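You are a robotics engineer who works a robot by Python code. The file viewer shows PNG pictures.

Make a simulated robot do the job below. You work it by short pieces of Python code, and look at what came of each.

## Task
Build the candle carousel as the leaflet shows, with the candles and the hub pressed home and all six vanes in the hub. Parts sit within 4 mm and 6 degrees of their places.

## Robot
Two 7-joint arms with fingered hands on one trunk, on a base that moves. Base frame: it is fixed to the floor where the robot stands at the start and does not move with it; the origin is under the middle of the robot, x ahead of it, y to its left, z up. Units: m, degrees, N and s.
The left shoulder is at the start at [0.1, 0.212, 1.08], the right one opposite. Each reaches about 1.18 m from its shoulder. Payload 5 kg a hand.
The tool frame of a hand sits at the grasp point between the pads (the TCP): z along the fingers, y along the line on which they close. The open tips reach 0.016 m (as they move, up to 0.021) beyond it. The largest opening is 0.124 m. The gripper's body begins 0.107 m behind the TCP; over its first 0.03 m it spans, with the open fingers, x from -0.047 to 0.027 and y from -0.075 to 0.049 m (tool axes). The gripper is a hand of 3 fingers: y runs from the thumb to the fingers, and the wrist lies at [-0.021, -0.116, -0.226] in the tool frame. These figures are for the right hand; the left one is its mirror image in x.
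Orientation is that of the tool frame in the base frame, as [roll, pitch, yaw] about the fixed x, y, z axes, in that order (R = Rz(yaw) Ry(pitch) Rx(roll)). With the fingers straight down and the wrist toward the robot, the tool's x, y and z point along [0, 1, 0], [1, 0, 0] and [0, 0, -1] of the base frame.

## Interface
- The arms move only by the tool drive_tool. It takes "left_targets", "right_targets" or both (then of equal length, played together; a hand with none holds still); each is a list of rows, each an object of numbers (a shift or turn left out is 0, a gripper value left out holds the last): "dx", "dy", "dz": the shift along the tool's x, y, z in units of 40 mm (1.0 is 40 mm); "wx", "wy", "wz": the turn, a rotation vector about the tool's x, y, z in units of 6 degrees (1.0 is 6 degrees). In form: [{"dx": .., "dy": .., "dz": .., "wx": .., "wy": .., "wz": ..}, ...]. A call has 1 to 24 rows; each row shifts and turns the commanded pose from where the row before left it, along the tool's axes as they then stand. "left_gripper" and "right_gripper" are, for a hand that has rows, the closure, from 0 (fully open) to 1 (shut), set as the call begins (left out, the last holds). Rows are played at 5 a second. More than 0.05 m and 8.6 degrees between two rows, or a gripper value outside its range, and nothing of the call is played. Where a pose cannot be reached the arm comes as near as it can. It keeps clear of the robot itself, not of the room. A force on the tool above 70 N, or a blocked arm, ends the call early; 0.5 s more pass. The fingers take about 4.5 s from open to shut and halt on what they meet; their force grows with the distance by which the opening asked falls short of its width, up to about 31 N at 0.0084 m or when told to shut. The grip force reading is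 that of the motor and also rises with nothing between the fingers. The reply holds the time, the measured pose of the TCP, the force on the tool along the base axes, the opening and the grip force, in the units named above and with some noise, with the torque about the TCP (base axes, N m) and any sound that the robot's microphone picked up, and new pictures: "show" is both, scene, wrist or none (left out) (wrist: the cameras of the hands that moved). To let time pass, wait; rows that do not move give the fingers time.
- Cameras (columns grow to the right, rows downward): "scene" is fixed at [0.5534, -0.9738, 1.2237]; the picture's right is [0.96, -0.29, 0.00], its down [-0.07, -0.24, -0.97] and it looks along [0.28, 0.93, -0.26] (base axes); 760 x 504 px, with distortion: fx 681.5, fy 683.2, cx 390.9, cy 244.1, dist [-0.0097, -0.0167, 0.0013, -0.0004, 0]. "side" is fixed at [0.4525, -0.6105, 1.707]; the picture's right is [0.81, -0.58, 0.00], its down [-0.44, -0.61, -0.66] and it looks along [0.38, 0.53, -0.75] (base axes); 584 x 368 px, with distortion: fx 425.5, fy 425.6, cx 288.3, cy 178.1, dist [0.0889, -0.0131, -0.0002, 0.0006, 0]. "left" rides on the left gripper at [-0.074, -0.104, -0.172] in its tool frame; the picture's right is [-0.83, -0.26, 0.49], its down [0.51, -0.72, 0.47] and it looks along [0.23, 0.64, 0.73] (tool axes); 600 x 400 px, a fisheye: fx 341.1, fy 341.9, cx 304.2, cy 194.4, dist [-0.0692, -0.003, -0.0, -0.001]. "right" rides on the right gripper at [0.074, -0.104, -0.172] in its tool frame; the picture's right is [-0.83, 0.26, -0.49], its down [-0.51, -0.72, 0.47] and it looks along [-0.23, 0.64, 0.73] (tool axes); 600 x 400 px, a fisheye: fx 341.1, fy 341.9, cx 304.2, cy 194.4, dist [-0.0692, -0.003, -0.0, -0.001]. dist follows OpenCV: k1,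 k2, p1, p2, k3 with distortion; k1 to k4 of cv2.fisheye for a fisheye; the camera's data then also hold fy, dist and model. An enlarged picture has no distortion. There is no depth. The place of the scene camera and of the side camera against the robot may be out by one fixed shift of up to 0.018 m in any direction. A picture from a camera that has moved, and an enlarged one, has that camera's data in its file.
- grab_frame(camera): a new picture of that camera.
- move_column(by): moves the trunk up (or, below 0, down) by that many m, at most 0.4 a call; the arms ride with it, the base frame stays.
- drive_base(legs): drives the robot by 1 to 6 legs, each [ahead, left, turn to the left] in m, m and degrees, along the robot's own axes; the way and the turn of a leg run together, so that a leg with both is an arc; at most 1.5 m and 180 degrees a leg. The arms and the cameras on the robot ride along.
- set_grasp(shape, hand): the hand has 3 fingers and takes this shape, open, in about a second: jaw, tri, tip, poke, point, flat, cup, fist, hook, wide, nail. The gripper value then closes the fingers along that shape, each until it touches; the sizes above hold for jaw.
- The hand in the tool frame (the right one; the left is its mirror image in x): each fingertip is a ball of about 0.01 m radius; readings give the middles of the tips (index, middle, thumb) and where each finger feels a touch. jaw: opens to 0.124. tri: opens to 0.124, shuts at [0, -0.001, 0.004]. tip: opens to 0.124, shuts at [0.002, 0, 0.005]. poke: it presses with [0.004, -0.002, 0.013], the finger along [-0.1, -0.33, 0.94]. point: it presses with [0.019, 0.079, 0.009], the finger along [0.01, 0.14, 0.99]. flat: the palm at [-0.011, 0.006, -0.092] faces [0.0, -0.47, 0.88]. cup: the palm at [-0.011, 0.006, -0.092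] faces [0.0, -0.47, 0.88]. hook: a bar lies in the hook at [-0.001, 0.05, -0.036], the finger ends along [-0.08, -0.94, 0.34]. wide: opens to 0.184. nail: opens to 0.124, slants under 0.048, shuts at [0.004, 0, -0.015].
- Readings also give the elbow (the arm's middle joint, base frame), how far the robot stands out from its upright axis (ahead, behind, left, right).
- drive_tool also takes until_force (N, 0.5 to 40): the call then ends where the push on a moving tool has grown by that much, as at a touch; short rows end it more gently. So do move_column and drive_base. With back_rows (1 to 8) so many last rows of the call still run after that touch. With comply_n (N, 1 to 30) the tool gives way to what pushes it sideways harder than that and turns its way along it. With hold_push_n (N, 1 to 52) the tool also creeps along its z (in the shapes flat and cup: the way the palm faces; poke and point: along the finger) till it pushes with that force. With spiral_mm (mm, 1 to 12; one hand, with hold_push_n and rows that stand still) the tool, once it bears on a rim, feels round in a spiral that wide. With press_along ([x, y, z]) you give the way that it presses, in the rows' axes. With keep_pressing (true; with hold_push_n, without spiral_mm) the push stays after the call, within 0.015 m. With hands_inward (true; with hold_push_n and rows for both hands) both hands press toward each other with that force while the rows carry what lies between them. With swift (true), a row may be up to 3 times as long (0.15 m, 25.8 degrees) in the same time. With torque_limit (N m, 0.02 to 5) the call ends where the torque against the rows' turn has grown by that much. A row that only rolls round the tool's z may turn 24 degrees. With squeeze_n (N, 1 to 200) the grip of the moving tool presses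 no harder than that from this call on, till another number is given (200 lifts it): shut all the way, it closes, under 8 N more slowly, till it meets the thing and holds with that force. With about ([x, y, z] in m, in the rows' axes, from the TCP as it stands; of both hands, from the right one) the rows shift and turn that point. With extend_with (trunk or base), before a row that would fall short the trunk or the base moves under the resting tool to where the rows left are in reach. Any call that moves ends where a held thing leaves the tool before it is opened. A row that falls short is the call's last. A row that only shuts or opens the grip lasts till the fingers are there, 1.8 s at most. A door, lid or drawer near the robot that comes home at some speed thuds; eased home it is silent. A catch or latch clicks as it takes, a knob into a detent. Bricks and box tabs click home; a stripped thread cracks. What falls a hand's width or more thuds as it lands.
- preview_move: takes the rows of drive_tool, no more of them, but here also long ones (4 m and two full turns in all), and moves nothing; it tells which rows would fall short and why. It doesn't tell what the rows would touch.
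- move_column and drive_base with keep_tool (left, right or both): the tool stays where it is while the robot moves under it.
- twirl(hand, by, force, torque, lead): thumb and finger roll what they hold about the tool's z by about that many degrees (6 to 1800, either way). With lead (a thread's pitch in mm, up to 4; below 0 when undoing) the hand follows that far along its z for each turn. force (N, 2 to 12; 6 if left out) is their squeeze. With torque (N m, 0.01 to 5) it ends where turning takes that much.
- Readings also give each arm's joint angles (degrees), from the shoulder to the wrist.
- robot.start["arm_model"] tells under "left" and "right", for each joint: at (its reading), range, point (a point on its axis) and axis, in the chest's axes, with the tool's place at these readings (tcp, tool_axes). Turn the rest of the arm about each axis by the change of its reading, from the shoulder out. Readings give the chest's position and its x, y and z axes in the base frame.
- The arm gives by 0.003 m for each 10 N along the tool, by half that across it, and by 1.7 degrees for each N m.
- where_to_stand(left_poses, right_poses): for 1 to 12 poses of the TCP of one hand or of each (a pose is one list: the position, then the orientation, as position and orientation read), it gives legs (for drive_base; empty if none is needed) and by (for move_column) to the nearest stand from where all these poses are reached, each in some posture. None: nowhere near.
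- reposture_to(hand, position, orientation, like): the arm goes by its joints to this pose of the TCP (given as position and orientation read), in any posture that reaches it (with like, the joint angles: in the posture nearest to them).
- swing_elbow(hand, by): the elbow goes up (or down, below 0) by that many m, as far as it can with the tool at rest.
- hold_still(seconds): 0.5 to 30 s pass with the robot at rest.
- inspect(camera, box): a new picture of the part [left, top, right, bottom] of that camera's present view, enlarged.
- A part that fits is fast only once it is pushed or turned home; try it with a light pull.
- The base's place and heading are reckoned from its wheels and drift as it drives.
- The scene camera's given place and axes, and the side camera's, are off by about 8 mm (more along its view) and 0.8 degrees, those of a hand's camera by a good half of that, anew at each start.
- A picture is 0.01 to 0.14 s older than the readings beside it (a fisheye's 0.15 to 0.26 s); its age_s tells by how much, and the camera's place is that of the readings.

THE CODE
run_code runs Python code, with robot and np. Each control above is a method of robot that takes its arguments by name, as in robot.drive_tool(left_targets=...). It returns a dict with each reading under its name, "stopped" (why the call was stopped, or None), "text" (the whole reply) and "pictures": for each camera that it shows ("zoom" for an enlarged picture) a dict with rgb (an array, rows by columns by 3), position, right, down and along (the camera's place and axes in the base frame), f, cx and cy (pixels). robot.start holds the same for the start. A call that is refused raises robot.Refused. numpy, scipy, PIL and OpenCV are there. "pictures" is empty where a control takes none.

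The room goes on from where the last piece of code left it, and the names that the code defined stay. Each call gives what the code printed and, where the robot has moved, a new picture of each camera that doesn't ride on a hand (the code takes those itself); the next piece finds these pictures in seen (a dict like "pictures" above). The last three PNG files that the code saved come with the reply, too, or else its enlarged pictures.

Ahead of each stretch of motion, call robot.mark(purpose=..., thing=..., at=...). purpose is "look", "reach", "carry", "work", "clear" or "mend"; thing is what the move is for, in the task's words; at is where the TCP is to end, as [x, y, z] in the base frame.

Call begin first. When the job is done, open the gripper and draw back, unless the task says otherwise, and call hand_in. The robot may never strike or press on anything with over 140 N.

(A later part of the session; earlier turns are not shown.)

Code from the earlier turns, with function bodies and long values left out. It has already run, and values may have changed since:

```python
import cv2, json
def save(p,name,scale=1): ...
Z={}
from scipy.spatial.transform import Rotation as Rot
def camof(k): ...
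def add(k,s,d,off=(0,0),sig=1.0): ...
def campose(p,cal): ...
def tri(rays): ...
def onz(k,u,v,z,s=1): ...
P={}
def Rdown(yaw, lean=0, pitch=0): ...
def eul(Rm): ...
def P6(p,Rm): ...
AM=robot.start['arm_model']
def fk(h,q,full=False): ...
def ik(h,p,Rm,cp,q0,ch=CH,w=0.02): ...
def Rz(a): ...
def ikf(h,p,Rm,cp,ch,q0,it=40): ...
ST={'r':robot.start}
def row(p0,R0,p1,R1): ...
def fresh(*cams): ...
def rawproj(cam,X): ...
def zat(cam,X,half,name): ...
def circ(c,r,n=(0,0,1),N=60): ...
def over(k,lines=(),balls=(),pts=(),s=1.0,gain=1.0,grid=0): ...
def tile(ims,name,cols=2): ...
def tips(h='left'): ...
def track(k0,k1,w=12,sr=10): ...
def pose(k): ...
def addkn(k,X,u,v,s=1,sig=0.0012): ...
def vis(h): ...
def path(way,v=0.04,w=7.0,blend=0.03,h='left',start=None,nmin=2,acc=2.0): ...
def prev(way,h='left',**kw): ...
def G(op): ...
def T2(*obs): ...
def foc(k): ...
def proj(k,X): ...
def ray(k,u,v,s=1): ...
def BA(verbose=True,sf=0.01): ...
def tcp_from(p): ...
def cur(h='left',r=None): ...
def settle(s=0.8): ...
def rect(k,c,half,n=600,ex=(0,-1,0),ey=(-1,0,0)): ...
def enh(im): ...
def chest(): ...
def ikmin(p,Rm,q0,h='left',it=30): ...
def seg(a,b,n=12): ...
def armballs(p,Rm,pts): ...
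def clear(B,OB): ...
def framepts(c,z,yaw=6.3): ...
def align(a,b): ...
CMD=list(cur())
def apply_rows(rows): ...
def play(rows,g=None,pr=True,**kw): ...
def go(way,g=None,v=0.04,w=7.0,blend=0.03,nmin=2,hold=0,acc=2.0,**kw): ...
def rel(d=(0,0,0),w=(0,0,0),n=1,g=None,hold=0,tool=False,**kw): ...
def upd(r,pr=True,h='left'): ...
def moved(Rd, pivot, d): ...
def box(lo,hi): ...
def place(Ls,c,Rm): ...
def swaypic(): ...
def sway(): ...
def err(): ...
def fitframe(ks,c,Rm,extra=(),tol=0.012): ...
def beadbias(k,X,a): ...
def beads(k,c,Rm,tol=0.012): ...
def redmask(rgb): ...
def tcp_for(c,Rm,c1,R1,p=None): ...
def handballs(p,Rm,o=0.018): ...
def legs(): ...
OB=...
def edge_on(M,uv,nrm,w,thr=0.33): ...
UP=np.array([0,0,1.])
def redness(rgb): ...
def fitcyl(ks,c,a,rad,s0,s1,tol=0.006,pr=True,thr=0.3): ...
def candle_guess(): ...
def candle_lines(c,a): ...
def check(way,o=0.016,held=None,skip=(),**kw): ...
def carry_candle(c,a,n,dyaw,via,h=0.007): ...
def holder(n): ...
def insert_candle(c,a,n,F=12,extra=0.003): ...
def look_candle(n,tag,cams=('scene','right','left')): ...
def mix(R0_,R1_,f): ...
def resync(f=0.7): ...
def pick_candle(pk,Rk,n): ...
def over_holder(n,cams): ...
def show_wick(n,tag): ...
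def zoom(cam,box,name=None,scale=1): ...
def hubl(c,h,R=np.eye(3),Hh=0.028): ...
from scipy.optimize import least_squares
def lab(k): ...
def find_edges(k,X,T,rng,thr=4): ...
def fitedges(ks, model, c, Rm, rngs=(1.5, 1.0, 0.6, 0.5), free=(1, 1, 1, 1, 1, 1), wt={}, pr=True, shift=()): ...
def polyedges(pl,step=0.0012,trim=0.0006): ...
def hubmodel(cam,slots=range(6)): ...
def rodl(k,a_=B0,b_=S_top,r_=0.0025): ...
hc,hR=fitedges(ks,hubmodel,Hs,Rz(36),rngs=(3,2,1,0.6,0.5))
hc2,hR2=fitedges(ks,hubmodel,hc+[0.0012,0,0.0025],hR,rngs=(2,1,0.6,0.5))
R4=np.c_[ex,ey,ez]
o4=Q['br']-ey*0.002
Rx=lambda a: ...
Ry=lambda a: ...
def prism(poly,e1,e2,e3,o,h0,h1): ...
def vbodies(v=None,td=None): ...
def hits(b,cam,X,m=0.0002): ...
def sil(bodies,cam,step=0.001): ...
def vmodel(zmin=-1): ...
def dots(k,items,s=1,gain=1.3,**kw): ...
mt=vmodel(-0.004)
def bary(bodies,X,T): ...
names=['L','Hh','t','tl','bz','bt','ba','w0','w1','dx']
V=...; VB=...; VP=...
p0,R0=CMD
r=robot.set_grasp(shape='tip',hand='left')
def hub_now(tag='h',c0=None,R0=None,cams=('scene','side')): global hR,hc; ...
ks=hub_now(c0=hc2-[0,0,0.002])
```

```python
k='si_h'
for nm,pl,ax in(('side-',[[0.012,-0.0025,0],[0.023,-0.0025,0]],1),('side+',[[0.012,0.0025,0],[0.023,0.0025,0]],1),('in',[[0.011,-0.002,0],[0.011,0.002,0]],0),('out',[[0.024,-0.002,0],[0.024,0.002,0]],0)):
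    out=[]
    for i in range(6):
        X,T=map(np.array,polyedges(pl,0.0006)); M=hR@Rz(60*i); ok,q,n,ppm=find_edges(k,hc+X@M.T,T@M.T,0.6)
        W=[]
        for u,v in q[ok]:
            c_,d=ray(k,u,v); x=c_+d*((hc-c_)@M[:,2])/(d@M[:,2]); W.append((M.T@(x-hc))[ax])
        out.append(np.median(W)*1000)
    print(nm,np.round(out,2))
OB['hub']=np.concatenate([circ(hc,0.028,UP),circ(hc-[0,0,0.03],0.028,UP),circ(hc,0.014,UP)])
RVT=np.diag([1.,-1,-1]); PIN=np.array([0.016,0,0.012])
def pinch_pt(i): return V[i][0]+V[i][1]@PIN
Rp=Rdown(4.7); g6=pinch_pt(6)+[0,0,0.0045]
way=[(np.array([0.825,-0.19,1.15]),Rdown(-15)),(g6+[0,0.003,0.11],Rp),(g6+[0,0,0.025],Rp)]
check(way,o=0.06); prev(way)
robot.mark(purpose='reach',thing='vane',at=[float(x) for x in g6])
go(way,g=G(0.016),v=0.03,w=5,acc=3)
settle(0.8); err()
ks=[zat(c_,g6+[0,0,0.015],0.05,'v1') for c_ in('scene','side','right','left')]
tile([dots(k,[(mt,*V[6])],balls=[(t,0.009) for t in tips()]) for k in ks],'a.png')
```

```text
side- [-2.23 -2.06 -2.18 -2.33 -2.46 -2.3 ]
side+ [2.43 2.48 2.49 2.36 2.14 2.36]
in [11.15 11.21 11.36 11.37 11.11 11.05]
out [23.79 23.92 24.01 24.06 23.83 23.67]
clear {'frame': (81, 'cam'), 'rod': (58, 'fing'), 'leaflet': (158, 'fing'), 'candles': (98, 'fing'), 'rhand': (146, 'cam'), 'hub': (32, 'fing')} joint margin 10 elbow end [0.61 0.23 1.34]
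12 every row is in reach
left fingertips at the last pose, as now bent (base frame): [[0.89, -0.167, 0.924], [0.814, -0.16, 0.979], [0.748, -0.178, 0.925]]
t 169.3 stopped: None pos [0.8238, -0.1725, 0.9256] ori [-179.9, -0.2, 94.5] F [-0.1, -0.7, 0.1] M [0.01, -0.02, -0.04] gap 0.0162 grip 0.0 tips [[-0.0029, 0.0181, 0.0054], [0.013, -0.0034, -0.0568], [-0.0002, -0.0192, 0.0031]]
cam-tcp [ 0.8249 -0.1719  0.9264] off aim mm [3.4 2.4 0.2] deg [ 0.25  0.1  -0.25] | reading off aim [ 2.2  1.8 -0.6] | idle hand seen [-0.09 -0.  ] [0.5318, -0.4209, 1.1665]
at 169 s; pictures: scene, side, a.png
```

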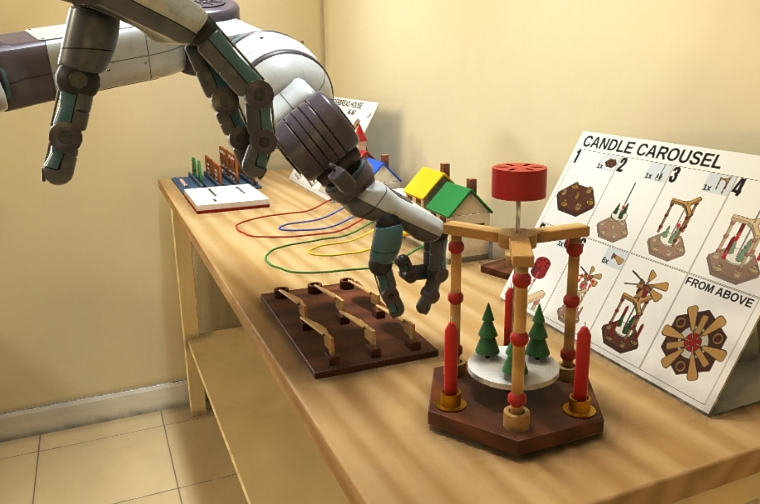

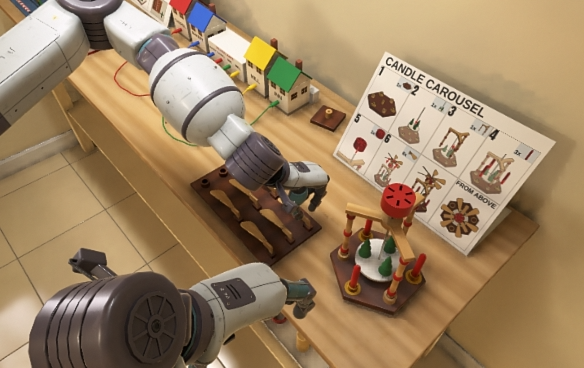

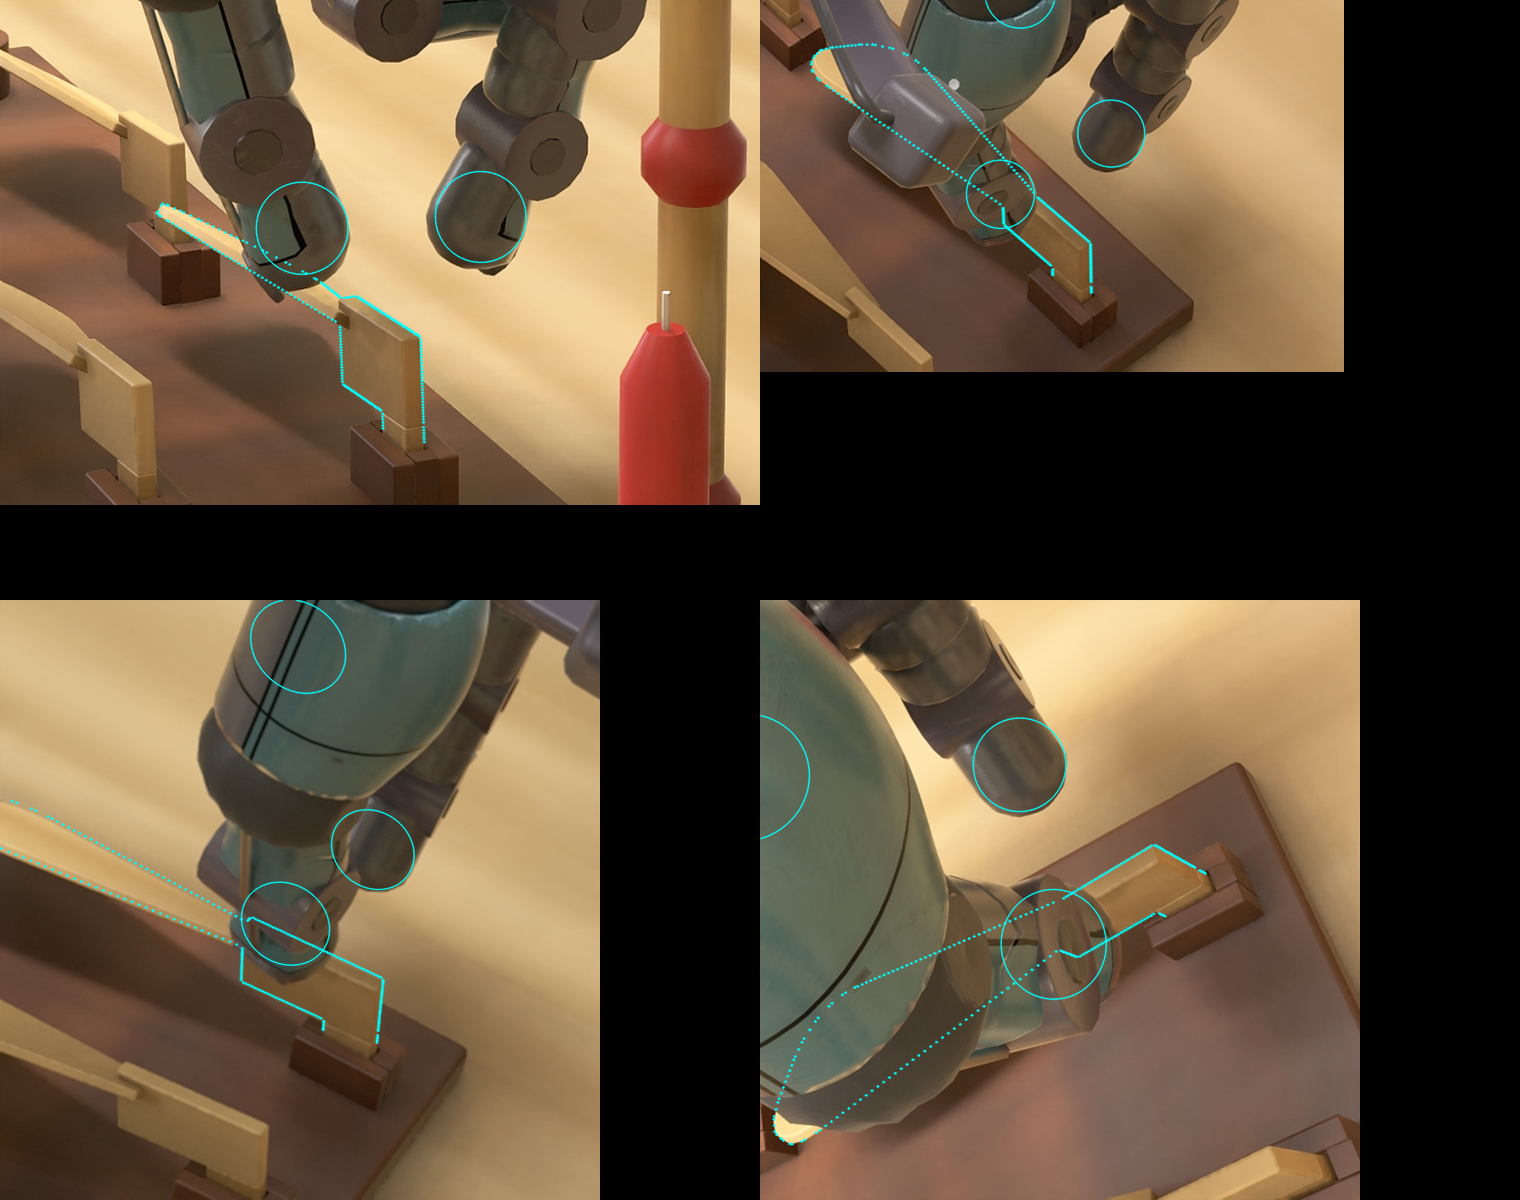

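```python
SL=np.array([[0.0112,-0.0023,0],[0.0238,-0.0023,0],[0.0238,0.0023,0],[0.0112,0.0023,0],[0.0112,-0.0023,0]])
def hubmodel(cam,slots=range(6)):
    X=[];T=[]; ah=np.arctan2(cam[1],cam[0]); R_=0.02795
    for t in np.linspace(0,2*np.pi,120,endpoint=False):
        X.append([R_*np.cos(t),R_*np.sin(t),0]);T.append([-np.sin(t),np.cos(t),0])
        if np.cos(t-ah)>0.1: X.append([R_*np.cos(t),R_*np.sin(t),-0.03]);T.append([-np.sin(t),np.cos(t),0])
    b=np.arccos(R_/np.hypot(*cam[:2]))
    for t in(ah+b,ah-b):
        x,tt=polyedges([[R_*np.cos(t),R_*np.sin(t),0],[R_*np.cos(t),R_*np.sin(t),-0.03]]);X+=x;T+=tt
    if cam[2]/np.linalg.norm(cam)>0.3:
        for i in slots:
            x,tt=polyedges(SL@Rz(60*i).T);X+=x;T+=tt
    return np.array(X),np.array(T)
tp=tips(); Rm=cur()[1]
ks=[zat(c_,(tp[0]+tp[2])/2,0.024 if c_ in('scene','side') else 0.032,'v1t') for c_ in('scene','side','right','left')]
def fitball(ks,c,r_,dirn,lim=0.2):
    for rng in(2,1.5,1,0.6):
        O=[]
        for k in ks:
            X=np.array(circ(c,r_,c-pose(k)[0]))[:-1]; N=(X-c)/r_; m=N@dirn>lim; X=X[m]
            if len(X)<3: continue
            T=np.cross(N[m],(c-pose(k)[0])/np.linalg.norm(c-pose(k)[0])); ok,q,n,ppm=find_edges(k,X,T,rng); O+=[ray(k,*u) for u in q[ok]]
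        C=np.array([o[0] for o in O]);Dd=np.array([o[1] for o in O])
        o=least_squares(lambda x:(np.linalg.norm(np.cross(x[:3]/1000-C,Dd),axis=1)*1000-x[3]),np.r_[c*1000,r_*1000],loss='cauchy',f_scale=0.2); c=o.x[:3]/1000;r_=o.x[3]/1000
    return c,r_,np.median(abs(o.fun))
di=Rm@np.array([0,-0.7,0.7]); dt=Rm@np.array([0,0.6,0.8])
ci,ri,e=fitball(ks[:3],tp[0],0.0095,di,0.0); print(ci*1000,ri,e,(ci-tp[0])*1000,'tool(CMD)',CMD[1].T@(ci-CMD[0])*1000)
ct,rt,e=fitball(ks[:3],tp[2]+ci-tp[0],0.0105,dt,0.0); print(ct*1000,rt,e,(ct-tp[2])*1000,'tool(CMD)',CMD[1].T@(ct-CMD[0])*1000)
tile([over(k,gain=1.5,balls=[(ci,ri),(ct,rt)]) for k in ks],'a.png')
```

```text
[ 842.1498 -173.0789  920.0199] 0.009498659307306485 0.10745263233048874 [-1.0599  0.2792 -0.9364] tool(CMD) [-0.4456 20.5936  6.2151]
[ 804.7414 -174.2329  922.2078] 0.01037979908238562 0.14682914850353868 [-1.0752 -0.6624 -1.112 ] tool(CMD) [  1.4696 -16.7835   4.0271]
at 169 s; pictures: a.png
```

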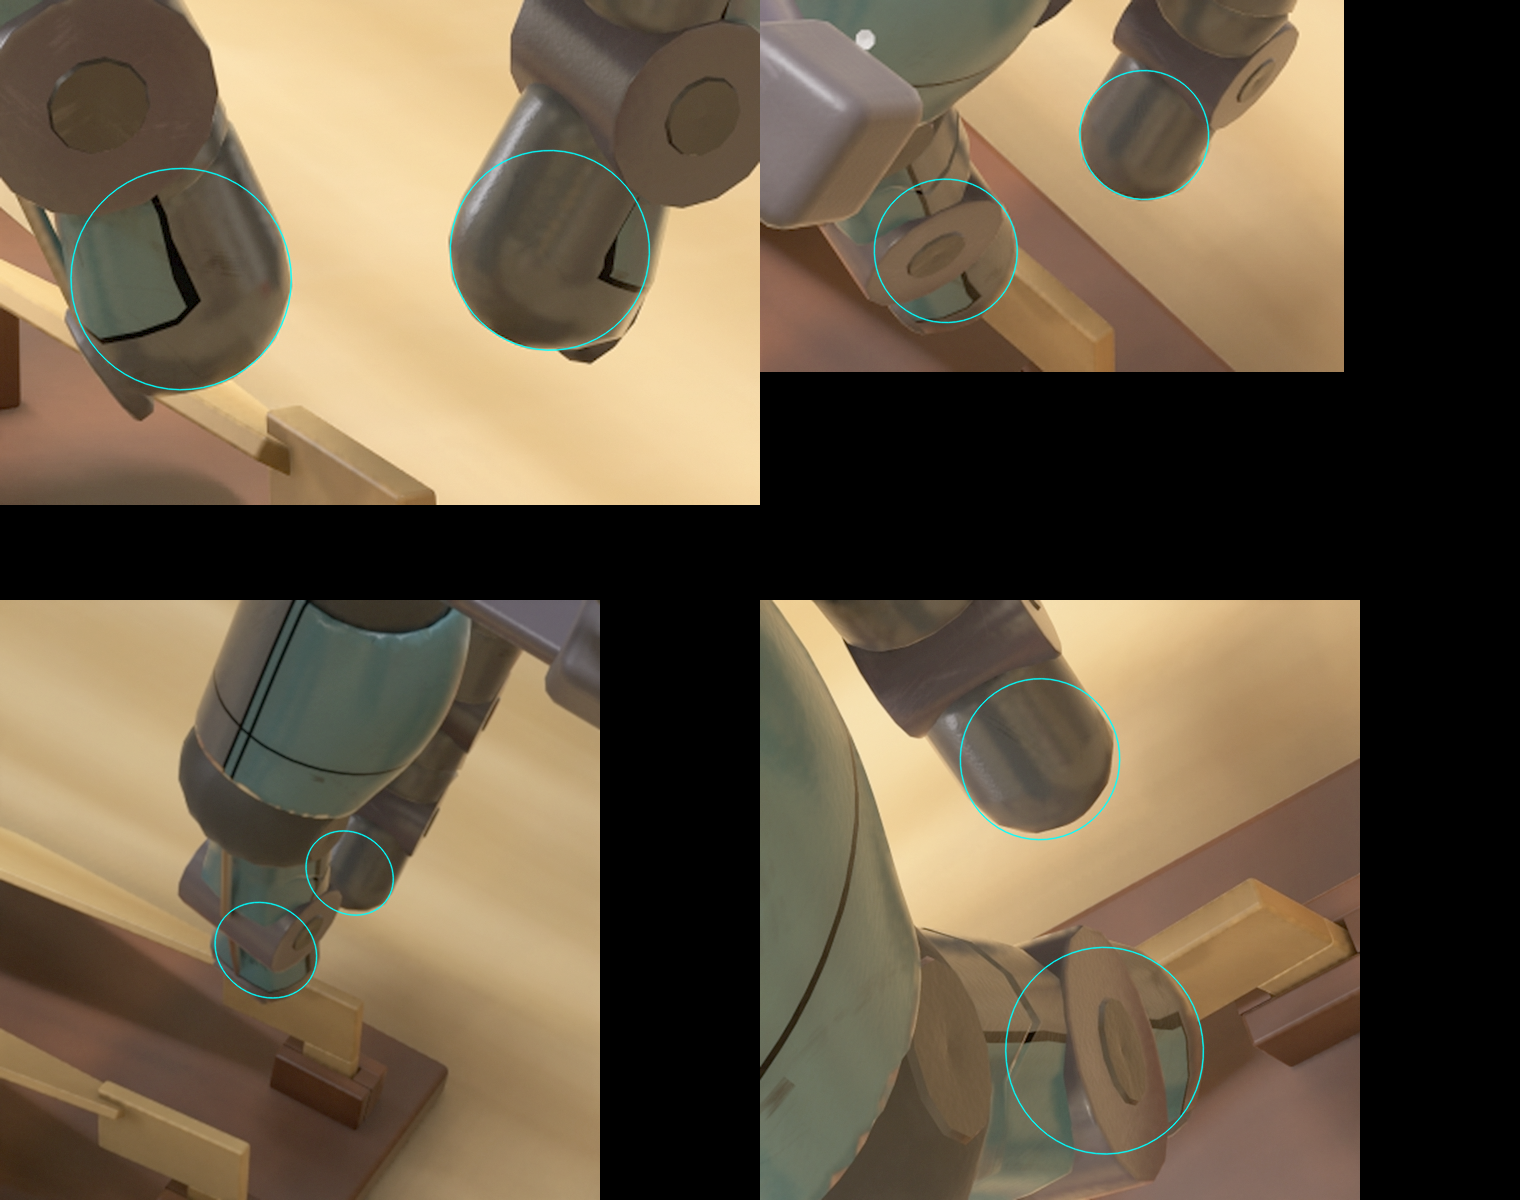

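```python
CMD[0]=CMD[0]+CMD[1]@np.array([0.0023,0.00245,0.00085]); CMD[1]=Rz(-0.2)@CMD[1]
lo,hi=np.array(AM['left']['range']).T; q0=np.array(ST['r']['left_joint angles']); print(q0,lo,hi)
NT=np.array([-2.9,21,1.6]); NT/=np.linalg.norm(NT); AT=align(NT,np.array([0,1.,0])); print(AT@NT)
PC=np.array([-0.0013,-0.0005,0.0043])   # pinch centre in the tool frame
def pick_pose(i,lean=0):
    Rv=V[i][1]; h=np.degrees(np.arctan2(Rv[1,0],Rv[0,0])); R_=Rz(h)@Ry(lean)@RVT@AT
    return V[i][0]+Rv@PIN-R_@PC,R_
def ikpath(p,R_,q=None,n=12):
    q=np.array(ST['r']['left_joint angles']) if q is None else q
    for t in np.linspace(0,1,n)[1:]: q,pts=ikmin(CMD[0]+(p-CMD[0])*t,mix(CMD[1],R_,t),q,it=8)
    return q,pts
PIN=np.array([0.016,0,0.0125])
for lean in(0,-10,10):
  for i in range(1,7):
    p,R_=pick_pose(i,lean); q,pts=ikpath(p,R_); print(lean,i,q.round(),np.minimum(q-lo,hi-q).round(),eul(R_))
for h in(96,36,-24):
    R_=Rz(h)@Ry(-5)@RVT@AT; p=hc+Rz(h)@[0.0277,0,0.0125]-R_@PC; q,pts=ikpath(p,R_); print(h,q.round(),np.minimum(q-lo,hi-q).round(),pts[3])
prev([pick_pose(1)])
```

```text
[ 136.5   49.3 -117.3  114.    55.6  -74.1   97.6] [ -66.  -23. -147.    2. -164. -115. -172.] [170. 147. 147. 144. 164. 115. 172.]
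[0. 1. 0.]
0 1 [ 137.   65. -123.  137.   42.  -86.  112.] [ 33.  82.  24.   7. 122.  29.  60.] [175.6837712970034, 0.2959119475272089, 102.69766315127384]
0 2 [ 137.   64. -122.  130.   43.  -81.  107.] [ 33.  83.  25.  14. 121.  34.  65.] [175.6837712970034, 0.2959119475272089, 102.59482718475621]
0 3 [ 137.   63. -122.  122.   45.  -76.  102.] [ 33.  84.  25.  22. 119.  39.  70.] [175.68377129700343, 0.2959119475271962, 102.41025001759557]
0 4 [ 134.   46. -118.  129.   49.  -90.  121.] [ 36.  69.  29.  15. 115.  25.  51.] [175.68377129700343, 0.2959119475272089, 102.6199720417]
0 5 [ 134.   47. -118.  122.   49.  -85.  115.] [ 36.  70.  29.  22. 115.  30.  57.] [175.68377129700343, 0.2959119475272089, 102.55566928582778]
0 6 [ 134.   47. -118.  115.   50.  -80.  110.] [ 36.  70.  29.  29. 114.  35.  62.] [175.6837712970034, 0.2959119475272216, 102.47828017899874]
-10 1 [ 138.   58. -125.  135.   46.  -94.  111.] [ 32.  81.  22.   9. 118.  21.  61.] [174.3071294364551, -9.609749829065164, 102.80985573143921]
-10 2 [ 138.   58. -124.  128.   46.  -89.  105.] [ 32.  81.  23.  16. 118.  26.  67.] [174.3071294364551, -9.609749829065164, 102.70701976492158]
-10 3 [ 138.   57. -124.  121.   47.  -84.  100.] [ 32.  80.  23.  23. 117.  31.  72.] [174.3071294364551, -9.609749829065176, 102.52244259776094]
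-10 4 [ 135.   40. -120.  126.   54.  -96.  118.] [ 35.  63.  27.  18. 110.  19.  54.] [174.3071294364551, -9.609749829065164, 102.73216462186538]
-10 5 [ 135.   41. -120.  119.   53.  -91.  112.] [ 35.  64.  27.  25. 111.  24.  60.] [174.3071294364551, -9.609749829065176, 102.66786186599312]
-10 6 [ 135.   41. -120.  112.   53.  -87.  106.] [ 35.  64.  27.  32. 111.  28.  66.] [174.3071294364551, -9.609749829065176, 102.59047275916411]
10 1 [ 135.   72. -122.  139.   38.  -78.  114.] [ 35.  75.  25.   5. 126.  37.  58.] [177.06289834476885, 10.2014025989732, 102.82430220411119]
10 2 [ 135.   71. -121.  131.   40.  -73.  110.] [ 35.  76.  26.  13. 124.  42.  62.] [177.06289834476883, 10.2014025989732, 102.72146623759353]
10 3 [ 135.   69. -120.  124.   43.  -68.  105.] [ 35.  78.  27.  20. 121.  47.  67.] [177.06289834476885, 10.2014025989732, 102.53688907043288]
10 4 [ 132.   52. -117.  132.   43.  -83.  125.] [ 38.  75.  30.  12. 121.  32.  47.] [177.06289834476885, 10.2014025989732, 102.74661109453731]
10 5 [ 132.   53. -117.  125.   44.  -78.  119.] [ 38.  76.  30.  19. 120.  37.  53.] [177.06289834476885, 10.201402598973187, 102.6823083386651]
10 6 [ 132.   52. -117.  118.   46.  -73.  114.] [ 38.  75.  30.  26. 118.  42.  58.] [177.06289834476883, 10.2014025989732, 102.60491923183606]
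96 [ 147.   25. -109.   89.   72.  -91.   92.] [23. 48. 38. 55. 92. 24. 80.] [0.6252 0.0663 1.3927]
36 [ 144.   37. -106.   89.   85.  -54.   30.] [ 26.  60.  41.  55.  79.  61. 142.] [0.6249 0.1593 1.3558]
-24 [131.  29. -89.  61. 127. -72. -57.] [ 39.  52.  58.  59.  37.  43. 115.] [0.6566 0.0831 1.2846]
7 every row is in reach
left fingertips at the last pose, as now bent (base frame): [[0.714, -0.057, 0.898], [0.685, -0.048, 0.958], [0.678, -0.063, 0.897]]
at 169 s; pictures: scene, side
```

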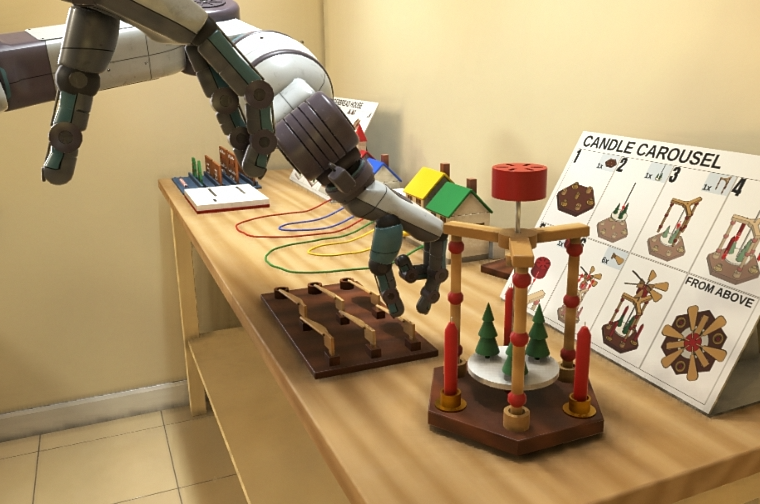

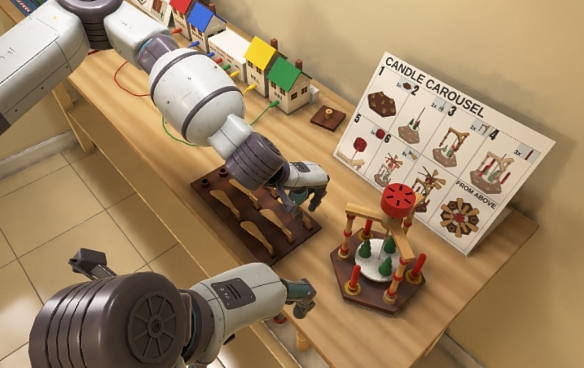

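```python
pg,Rg=pick_pose(6,6)
go([(pg+[0,0,0.012],Rg),(pg,Rg)],v=0.01,w=5,blend=0.005,pr=False)
r=rel(g=1.0,squeeze_n=10,hold=1)
settle(0.8); err()
ks=[zat(c_,V[6][0]+V[6][1]@[0.04,0,0.008],0.05,'v2') for c_ in('scene','side','right','left')]
vc,vR=fitedges(ks,mt,*V[6],rngs=(3,2,1.5,1,0.6,0.5),shift=ks[2:])
tile([dots(k,[(mt,vc,vR)]) for k in ks],'a.png')
print('tips in vane',(tips()-vc)@vR*1000)
```

```text
t 172.5 stopped: None pos [0.8192, -0.1739, 0.9049] ori [176.5, 5.8, 102.7] F [1.4, -0.4, 1.5] M [-0.02, -0.02, 0.02] gap 0.0002 grip 9.9 tips [[-0.0031, 0.0084, 0.0059], [0.013, -0.0045, -0.0649], [-0.0005, -0.0115, 0.0032]]
   > left_mean force: [0.34, -0.25, 0.48]
   > left_touch: [[-0.002, 0.0009, 0.005], -, [-0.0013, -0.0034, 0.0041]]
cam-tcp [ 0.8195 -0.1726  0.9044] off aim mm [-1.9 -0.1  3. ] deg [0.25 0.02 0.17] | reading off aim [-2.2 -1.4  3.5] | idle hand seen [-0.33 -0.19] [0.5316, -0.4208, 1.1667]
fit [ 820.42 -192.1   887.3 ] rpy [ 1.61  6.1  93.7 ] {'sc_v2': (105, 164, 0.128), 'si_v2': (88, 127, 0.085), 'r_v2': (135, 152, 0.062), 'l_v2': (72, 129, 0.133)} {'r_v2': array([0.2, 0.2, 0.2]), 'l_v2': array([0.4, 1.5, 0.7])}
tips in vane [[15.916  -9.1519 14.1121]
 [28.9219 13.4575 83.0898]
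 [15.3651 11.0825 14.6835]]
at 173 s; pictures: scene, side, a.png
```

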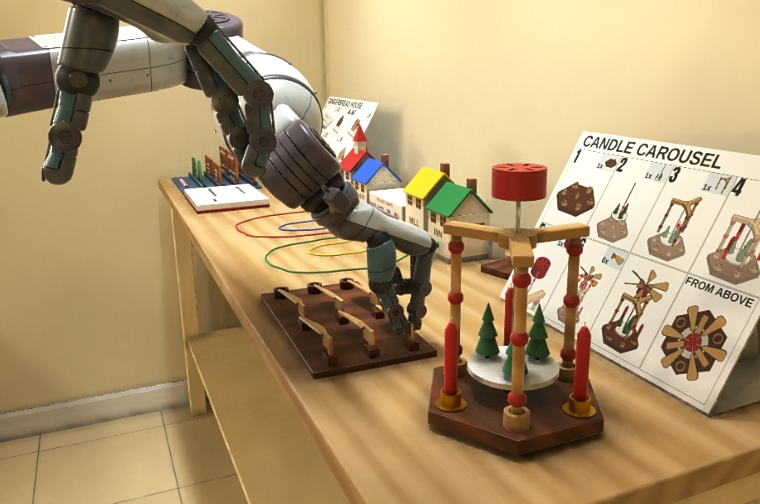

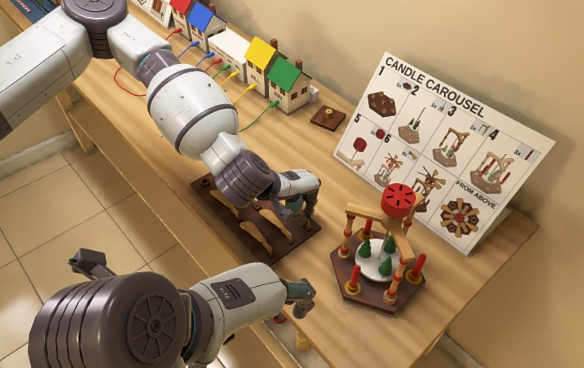

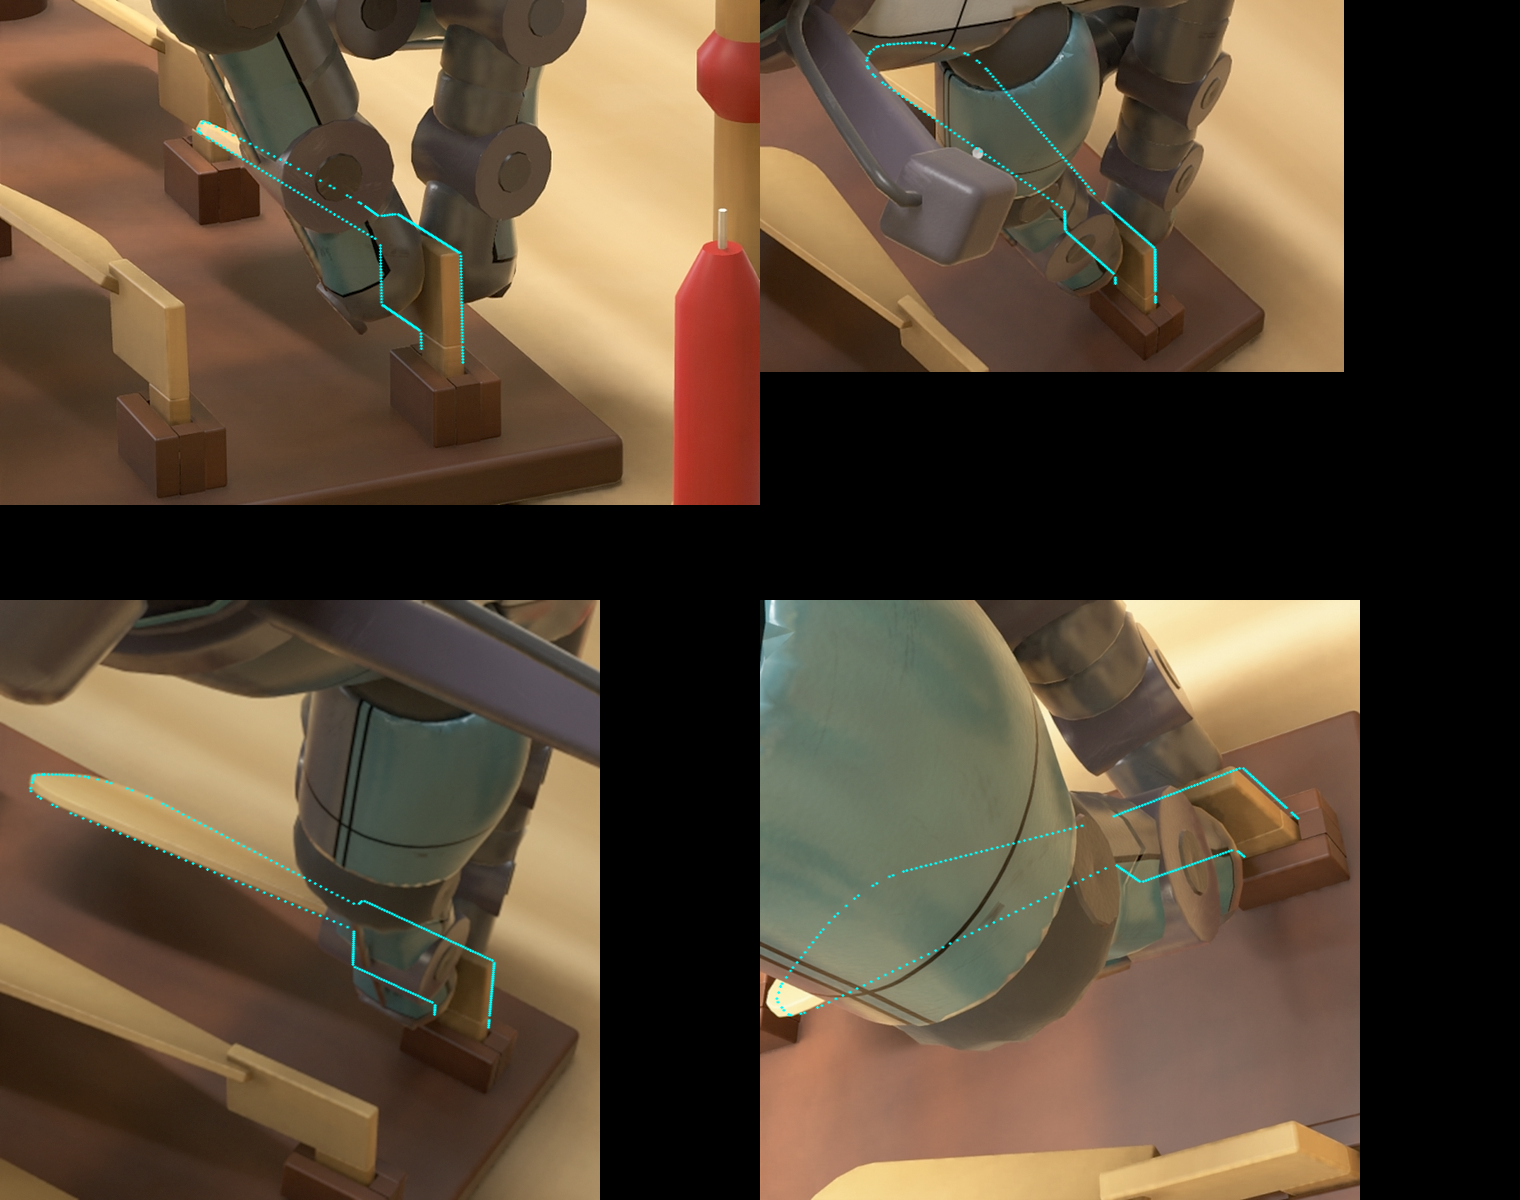

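```python
def slot(h):
    y=np.degrees(np.arctan2(hR[1,0],hR[0,0])); M=hR@Rz(60*round((h-y)/60)); return hc+M@[0.0175-0.0058,0,0],M
def aim_for(c1,R1):
    Rd=R1@vR.T; return c1+Rd@(CMD[0]-vc),Rd@CMD[1]
sc_,sR=slot(36); p0,R0=CMD
p1,R1=aim_for(sc_+[0,0,0.017+0.022],sR)
way=[(p0+[0,0.002,0.06],R0),(p0+[0,0,0.25],mix(R0,R1,0.2)),(p0*0.6+p1*0.4+[0,0,0.22],mix(R0,R1,0.5)),(p1+[0,0,0.045],R1),(p1,R1)]
held=[(R0.T@(vc+vR@x-p0),r_) for x,r_ in(([0.006,0,-0.012],0.008),([0.06,0,0.013],0.015),([0.088,0,0.013],0.02))]
check(way,o=0.011,held=held,blend=0.02)
robot.mark(purpose='carry',thing='vane',at=[float(p1[0]),float(p1[1]),float(p1[2]-0.039)])
rows=path([(p0+[0,0.0007,0.018],R0)],v=0.005,start=tuple(CMD),acc=1)
r=play(rows)
r=go(way,v=0.035,blend=0.02,acc=3)
settle(0.8); err()
vc,vR=sc_+[0,0,0.039],sR
ks=[zat(c_,vc+vR@[0.04,0,0.0],0.05,'v3') for c_ in('scene','side','right','left')]
vc,vR=fitedges(ks[:3],mt,vc,vR,rngs=(4,3,2,1.5,1,0.6,0.5),shift=ks[2:3])
tile([dots(k,[(mt,vc,vR)]) for k in ks],'a.png')
print('tips in vane',(tips()-vc)@vR*1000)
```

```text
clear {'frame': (80, 'cam'), 'rod': (40, 'held'), 'leaflet': (188, 'fing'), 'candles': (115, 'fing'), 'rhand': (150, 'cam'), 'hub': (19, 'held')} joint margin 18 elbow end [0.63 0.17 1.34]
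t 173.8 stopped: None pos [0.8195, -0.1725, 0.9212] ori [176.5, 5.8, 102.7] F [-0.1, -0.5, -1.2] M [-0.03, 0.02, -0.03] gap 0.0002 grip 9.7 tips [[-0.0026, 0.0076, 0.0059], [0.013, -0.003, -0.0716], [-0.0005, -0.0115, 0.0032]]
   > left_touch: [[-0.0017, 0.0008, 0.0049], -, [-0.0008, -0.0032, 0.0045]]
t 178.2 stopped: None pos [0.9029, -0.345, 1.1895] ori [173.8, 0.1, 45.5] F [-0.9, -1.0, 0.1] M [0.02, 0.01, -0.02] gap 0.0002 grip 10.2 tips [[-0.0038, 0.0071, 0.0062], [0.013, -0.003, -0.0716], [-0.0005, -0.0115, 0.0032]]
   > left_touch: [[-0.0021, 0.0003, 0.0048], -, [-0.0023, -0.0045, 0.0041]]
cam-tcp [ 0.904  -0.3446  1.1893] off aim mm [ 1.  -1.1  1.1] deg [0.1  0.07 0.14] | reading off aim [-0.2 -1.5  1.3] | idle hand seen [-0.18 -0.12] [0.5318, -0.4208, 1.1667]
fit [ 889.2  -354.78 1170.42] rpy [-2.81 -1.03 39.  ] {'sc_v3': (97, 147, 0.062), 'si_v3': (62, 119, 0.179), 'r_v3': (54, 100, 0.123)} {'r_v3': array([-0.1,  0.4, -0.3])}
tips in vane [[ 15.2246 -10.2065  12.709 ]
 [ 31.6713   6.2377  89.4956]
 [ 16.4058   8.7907  14.5958]]
at 178 s; pictures: scene, side, a.png
```

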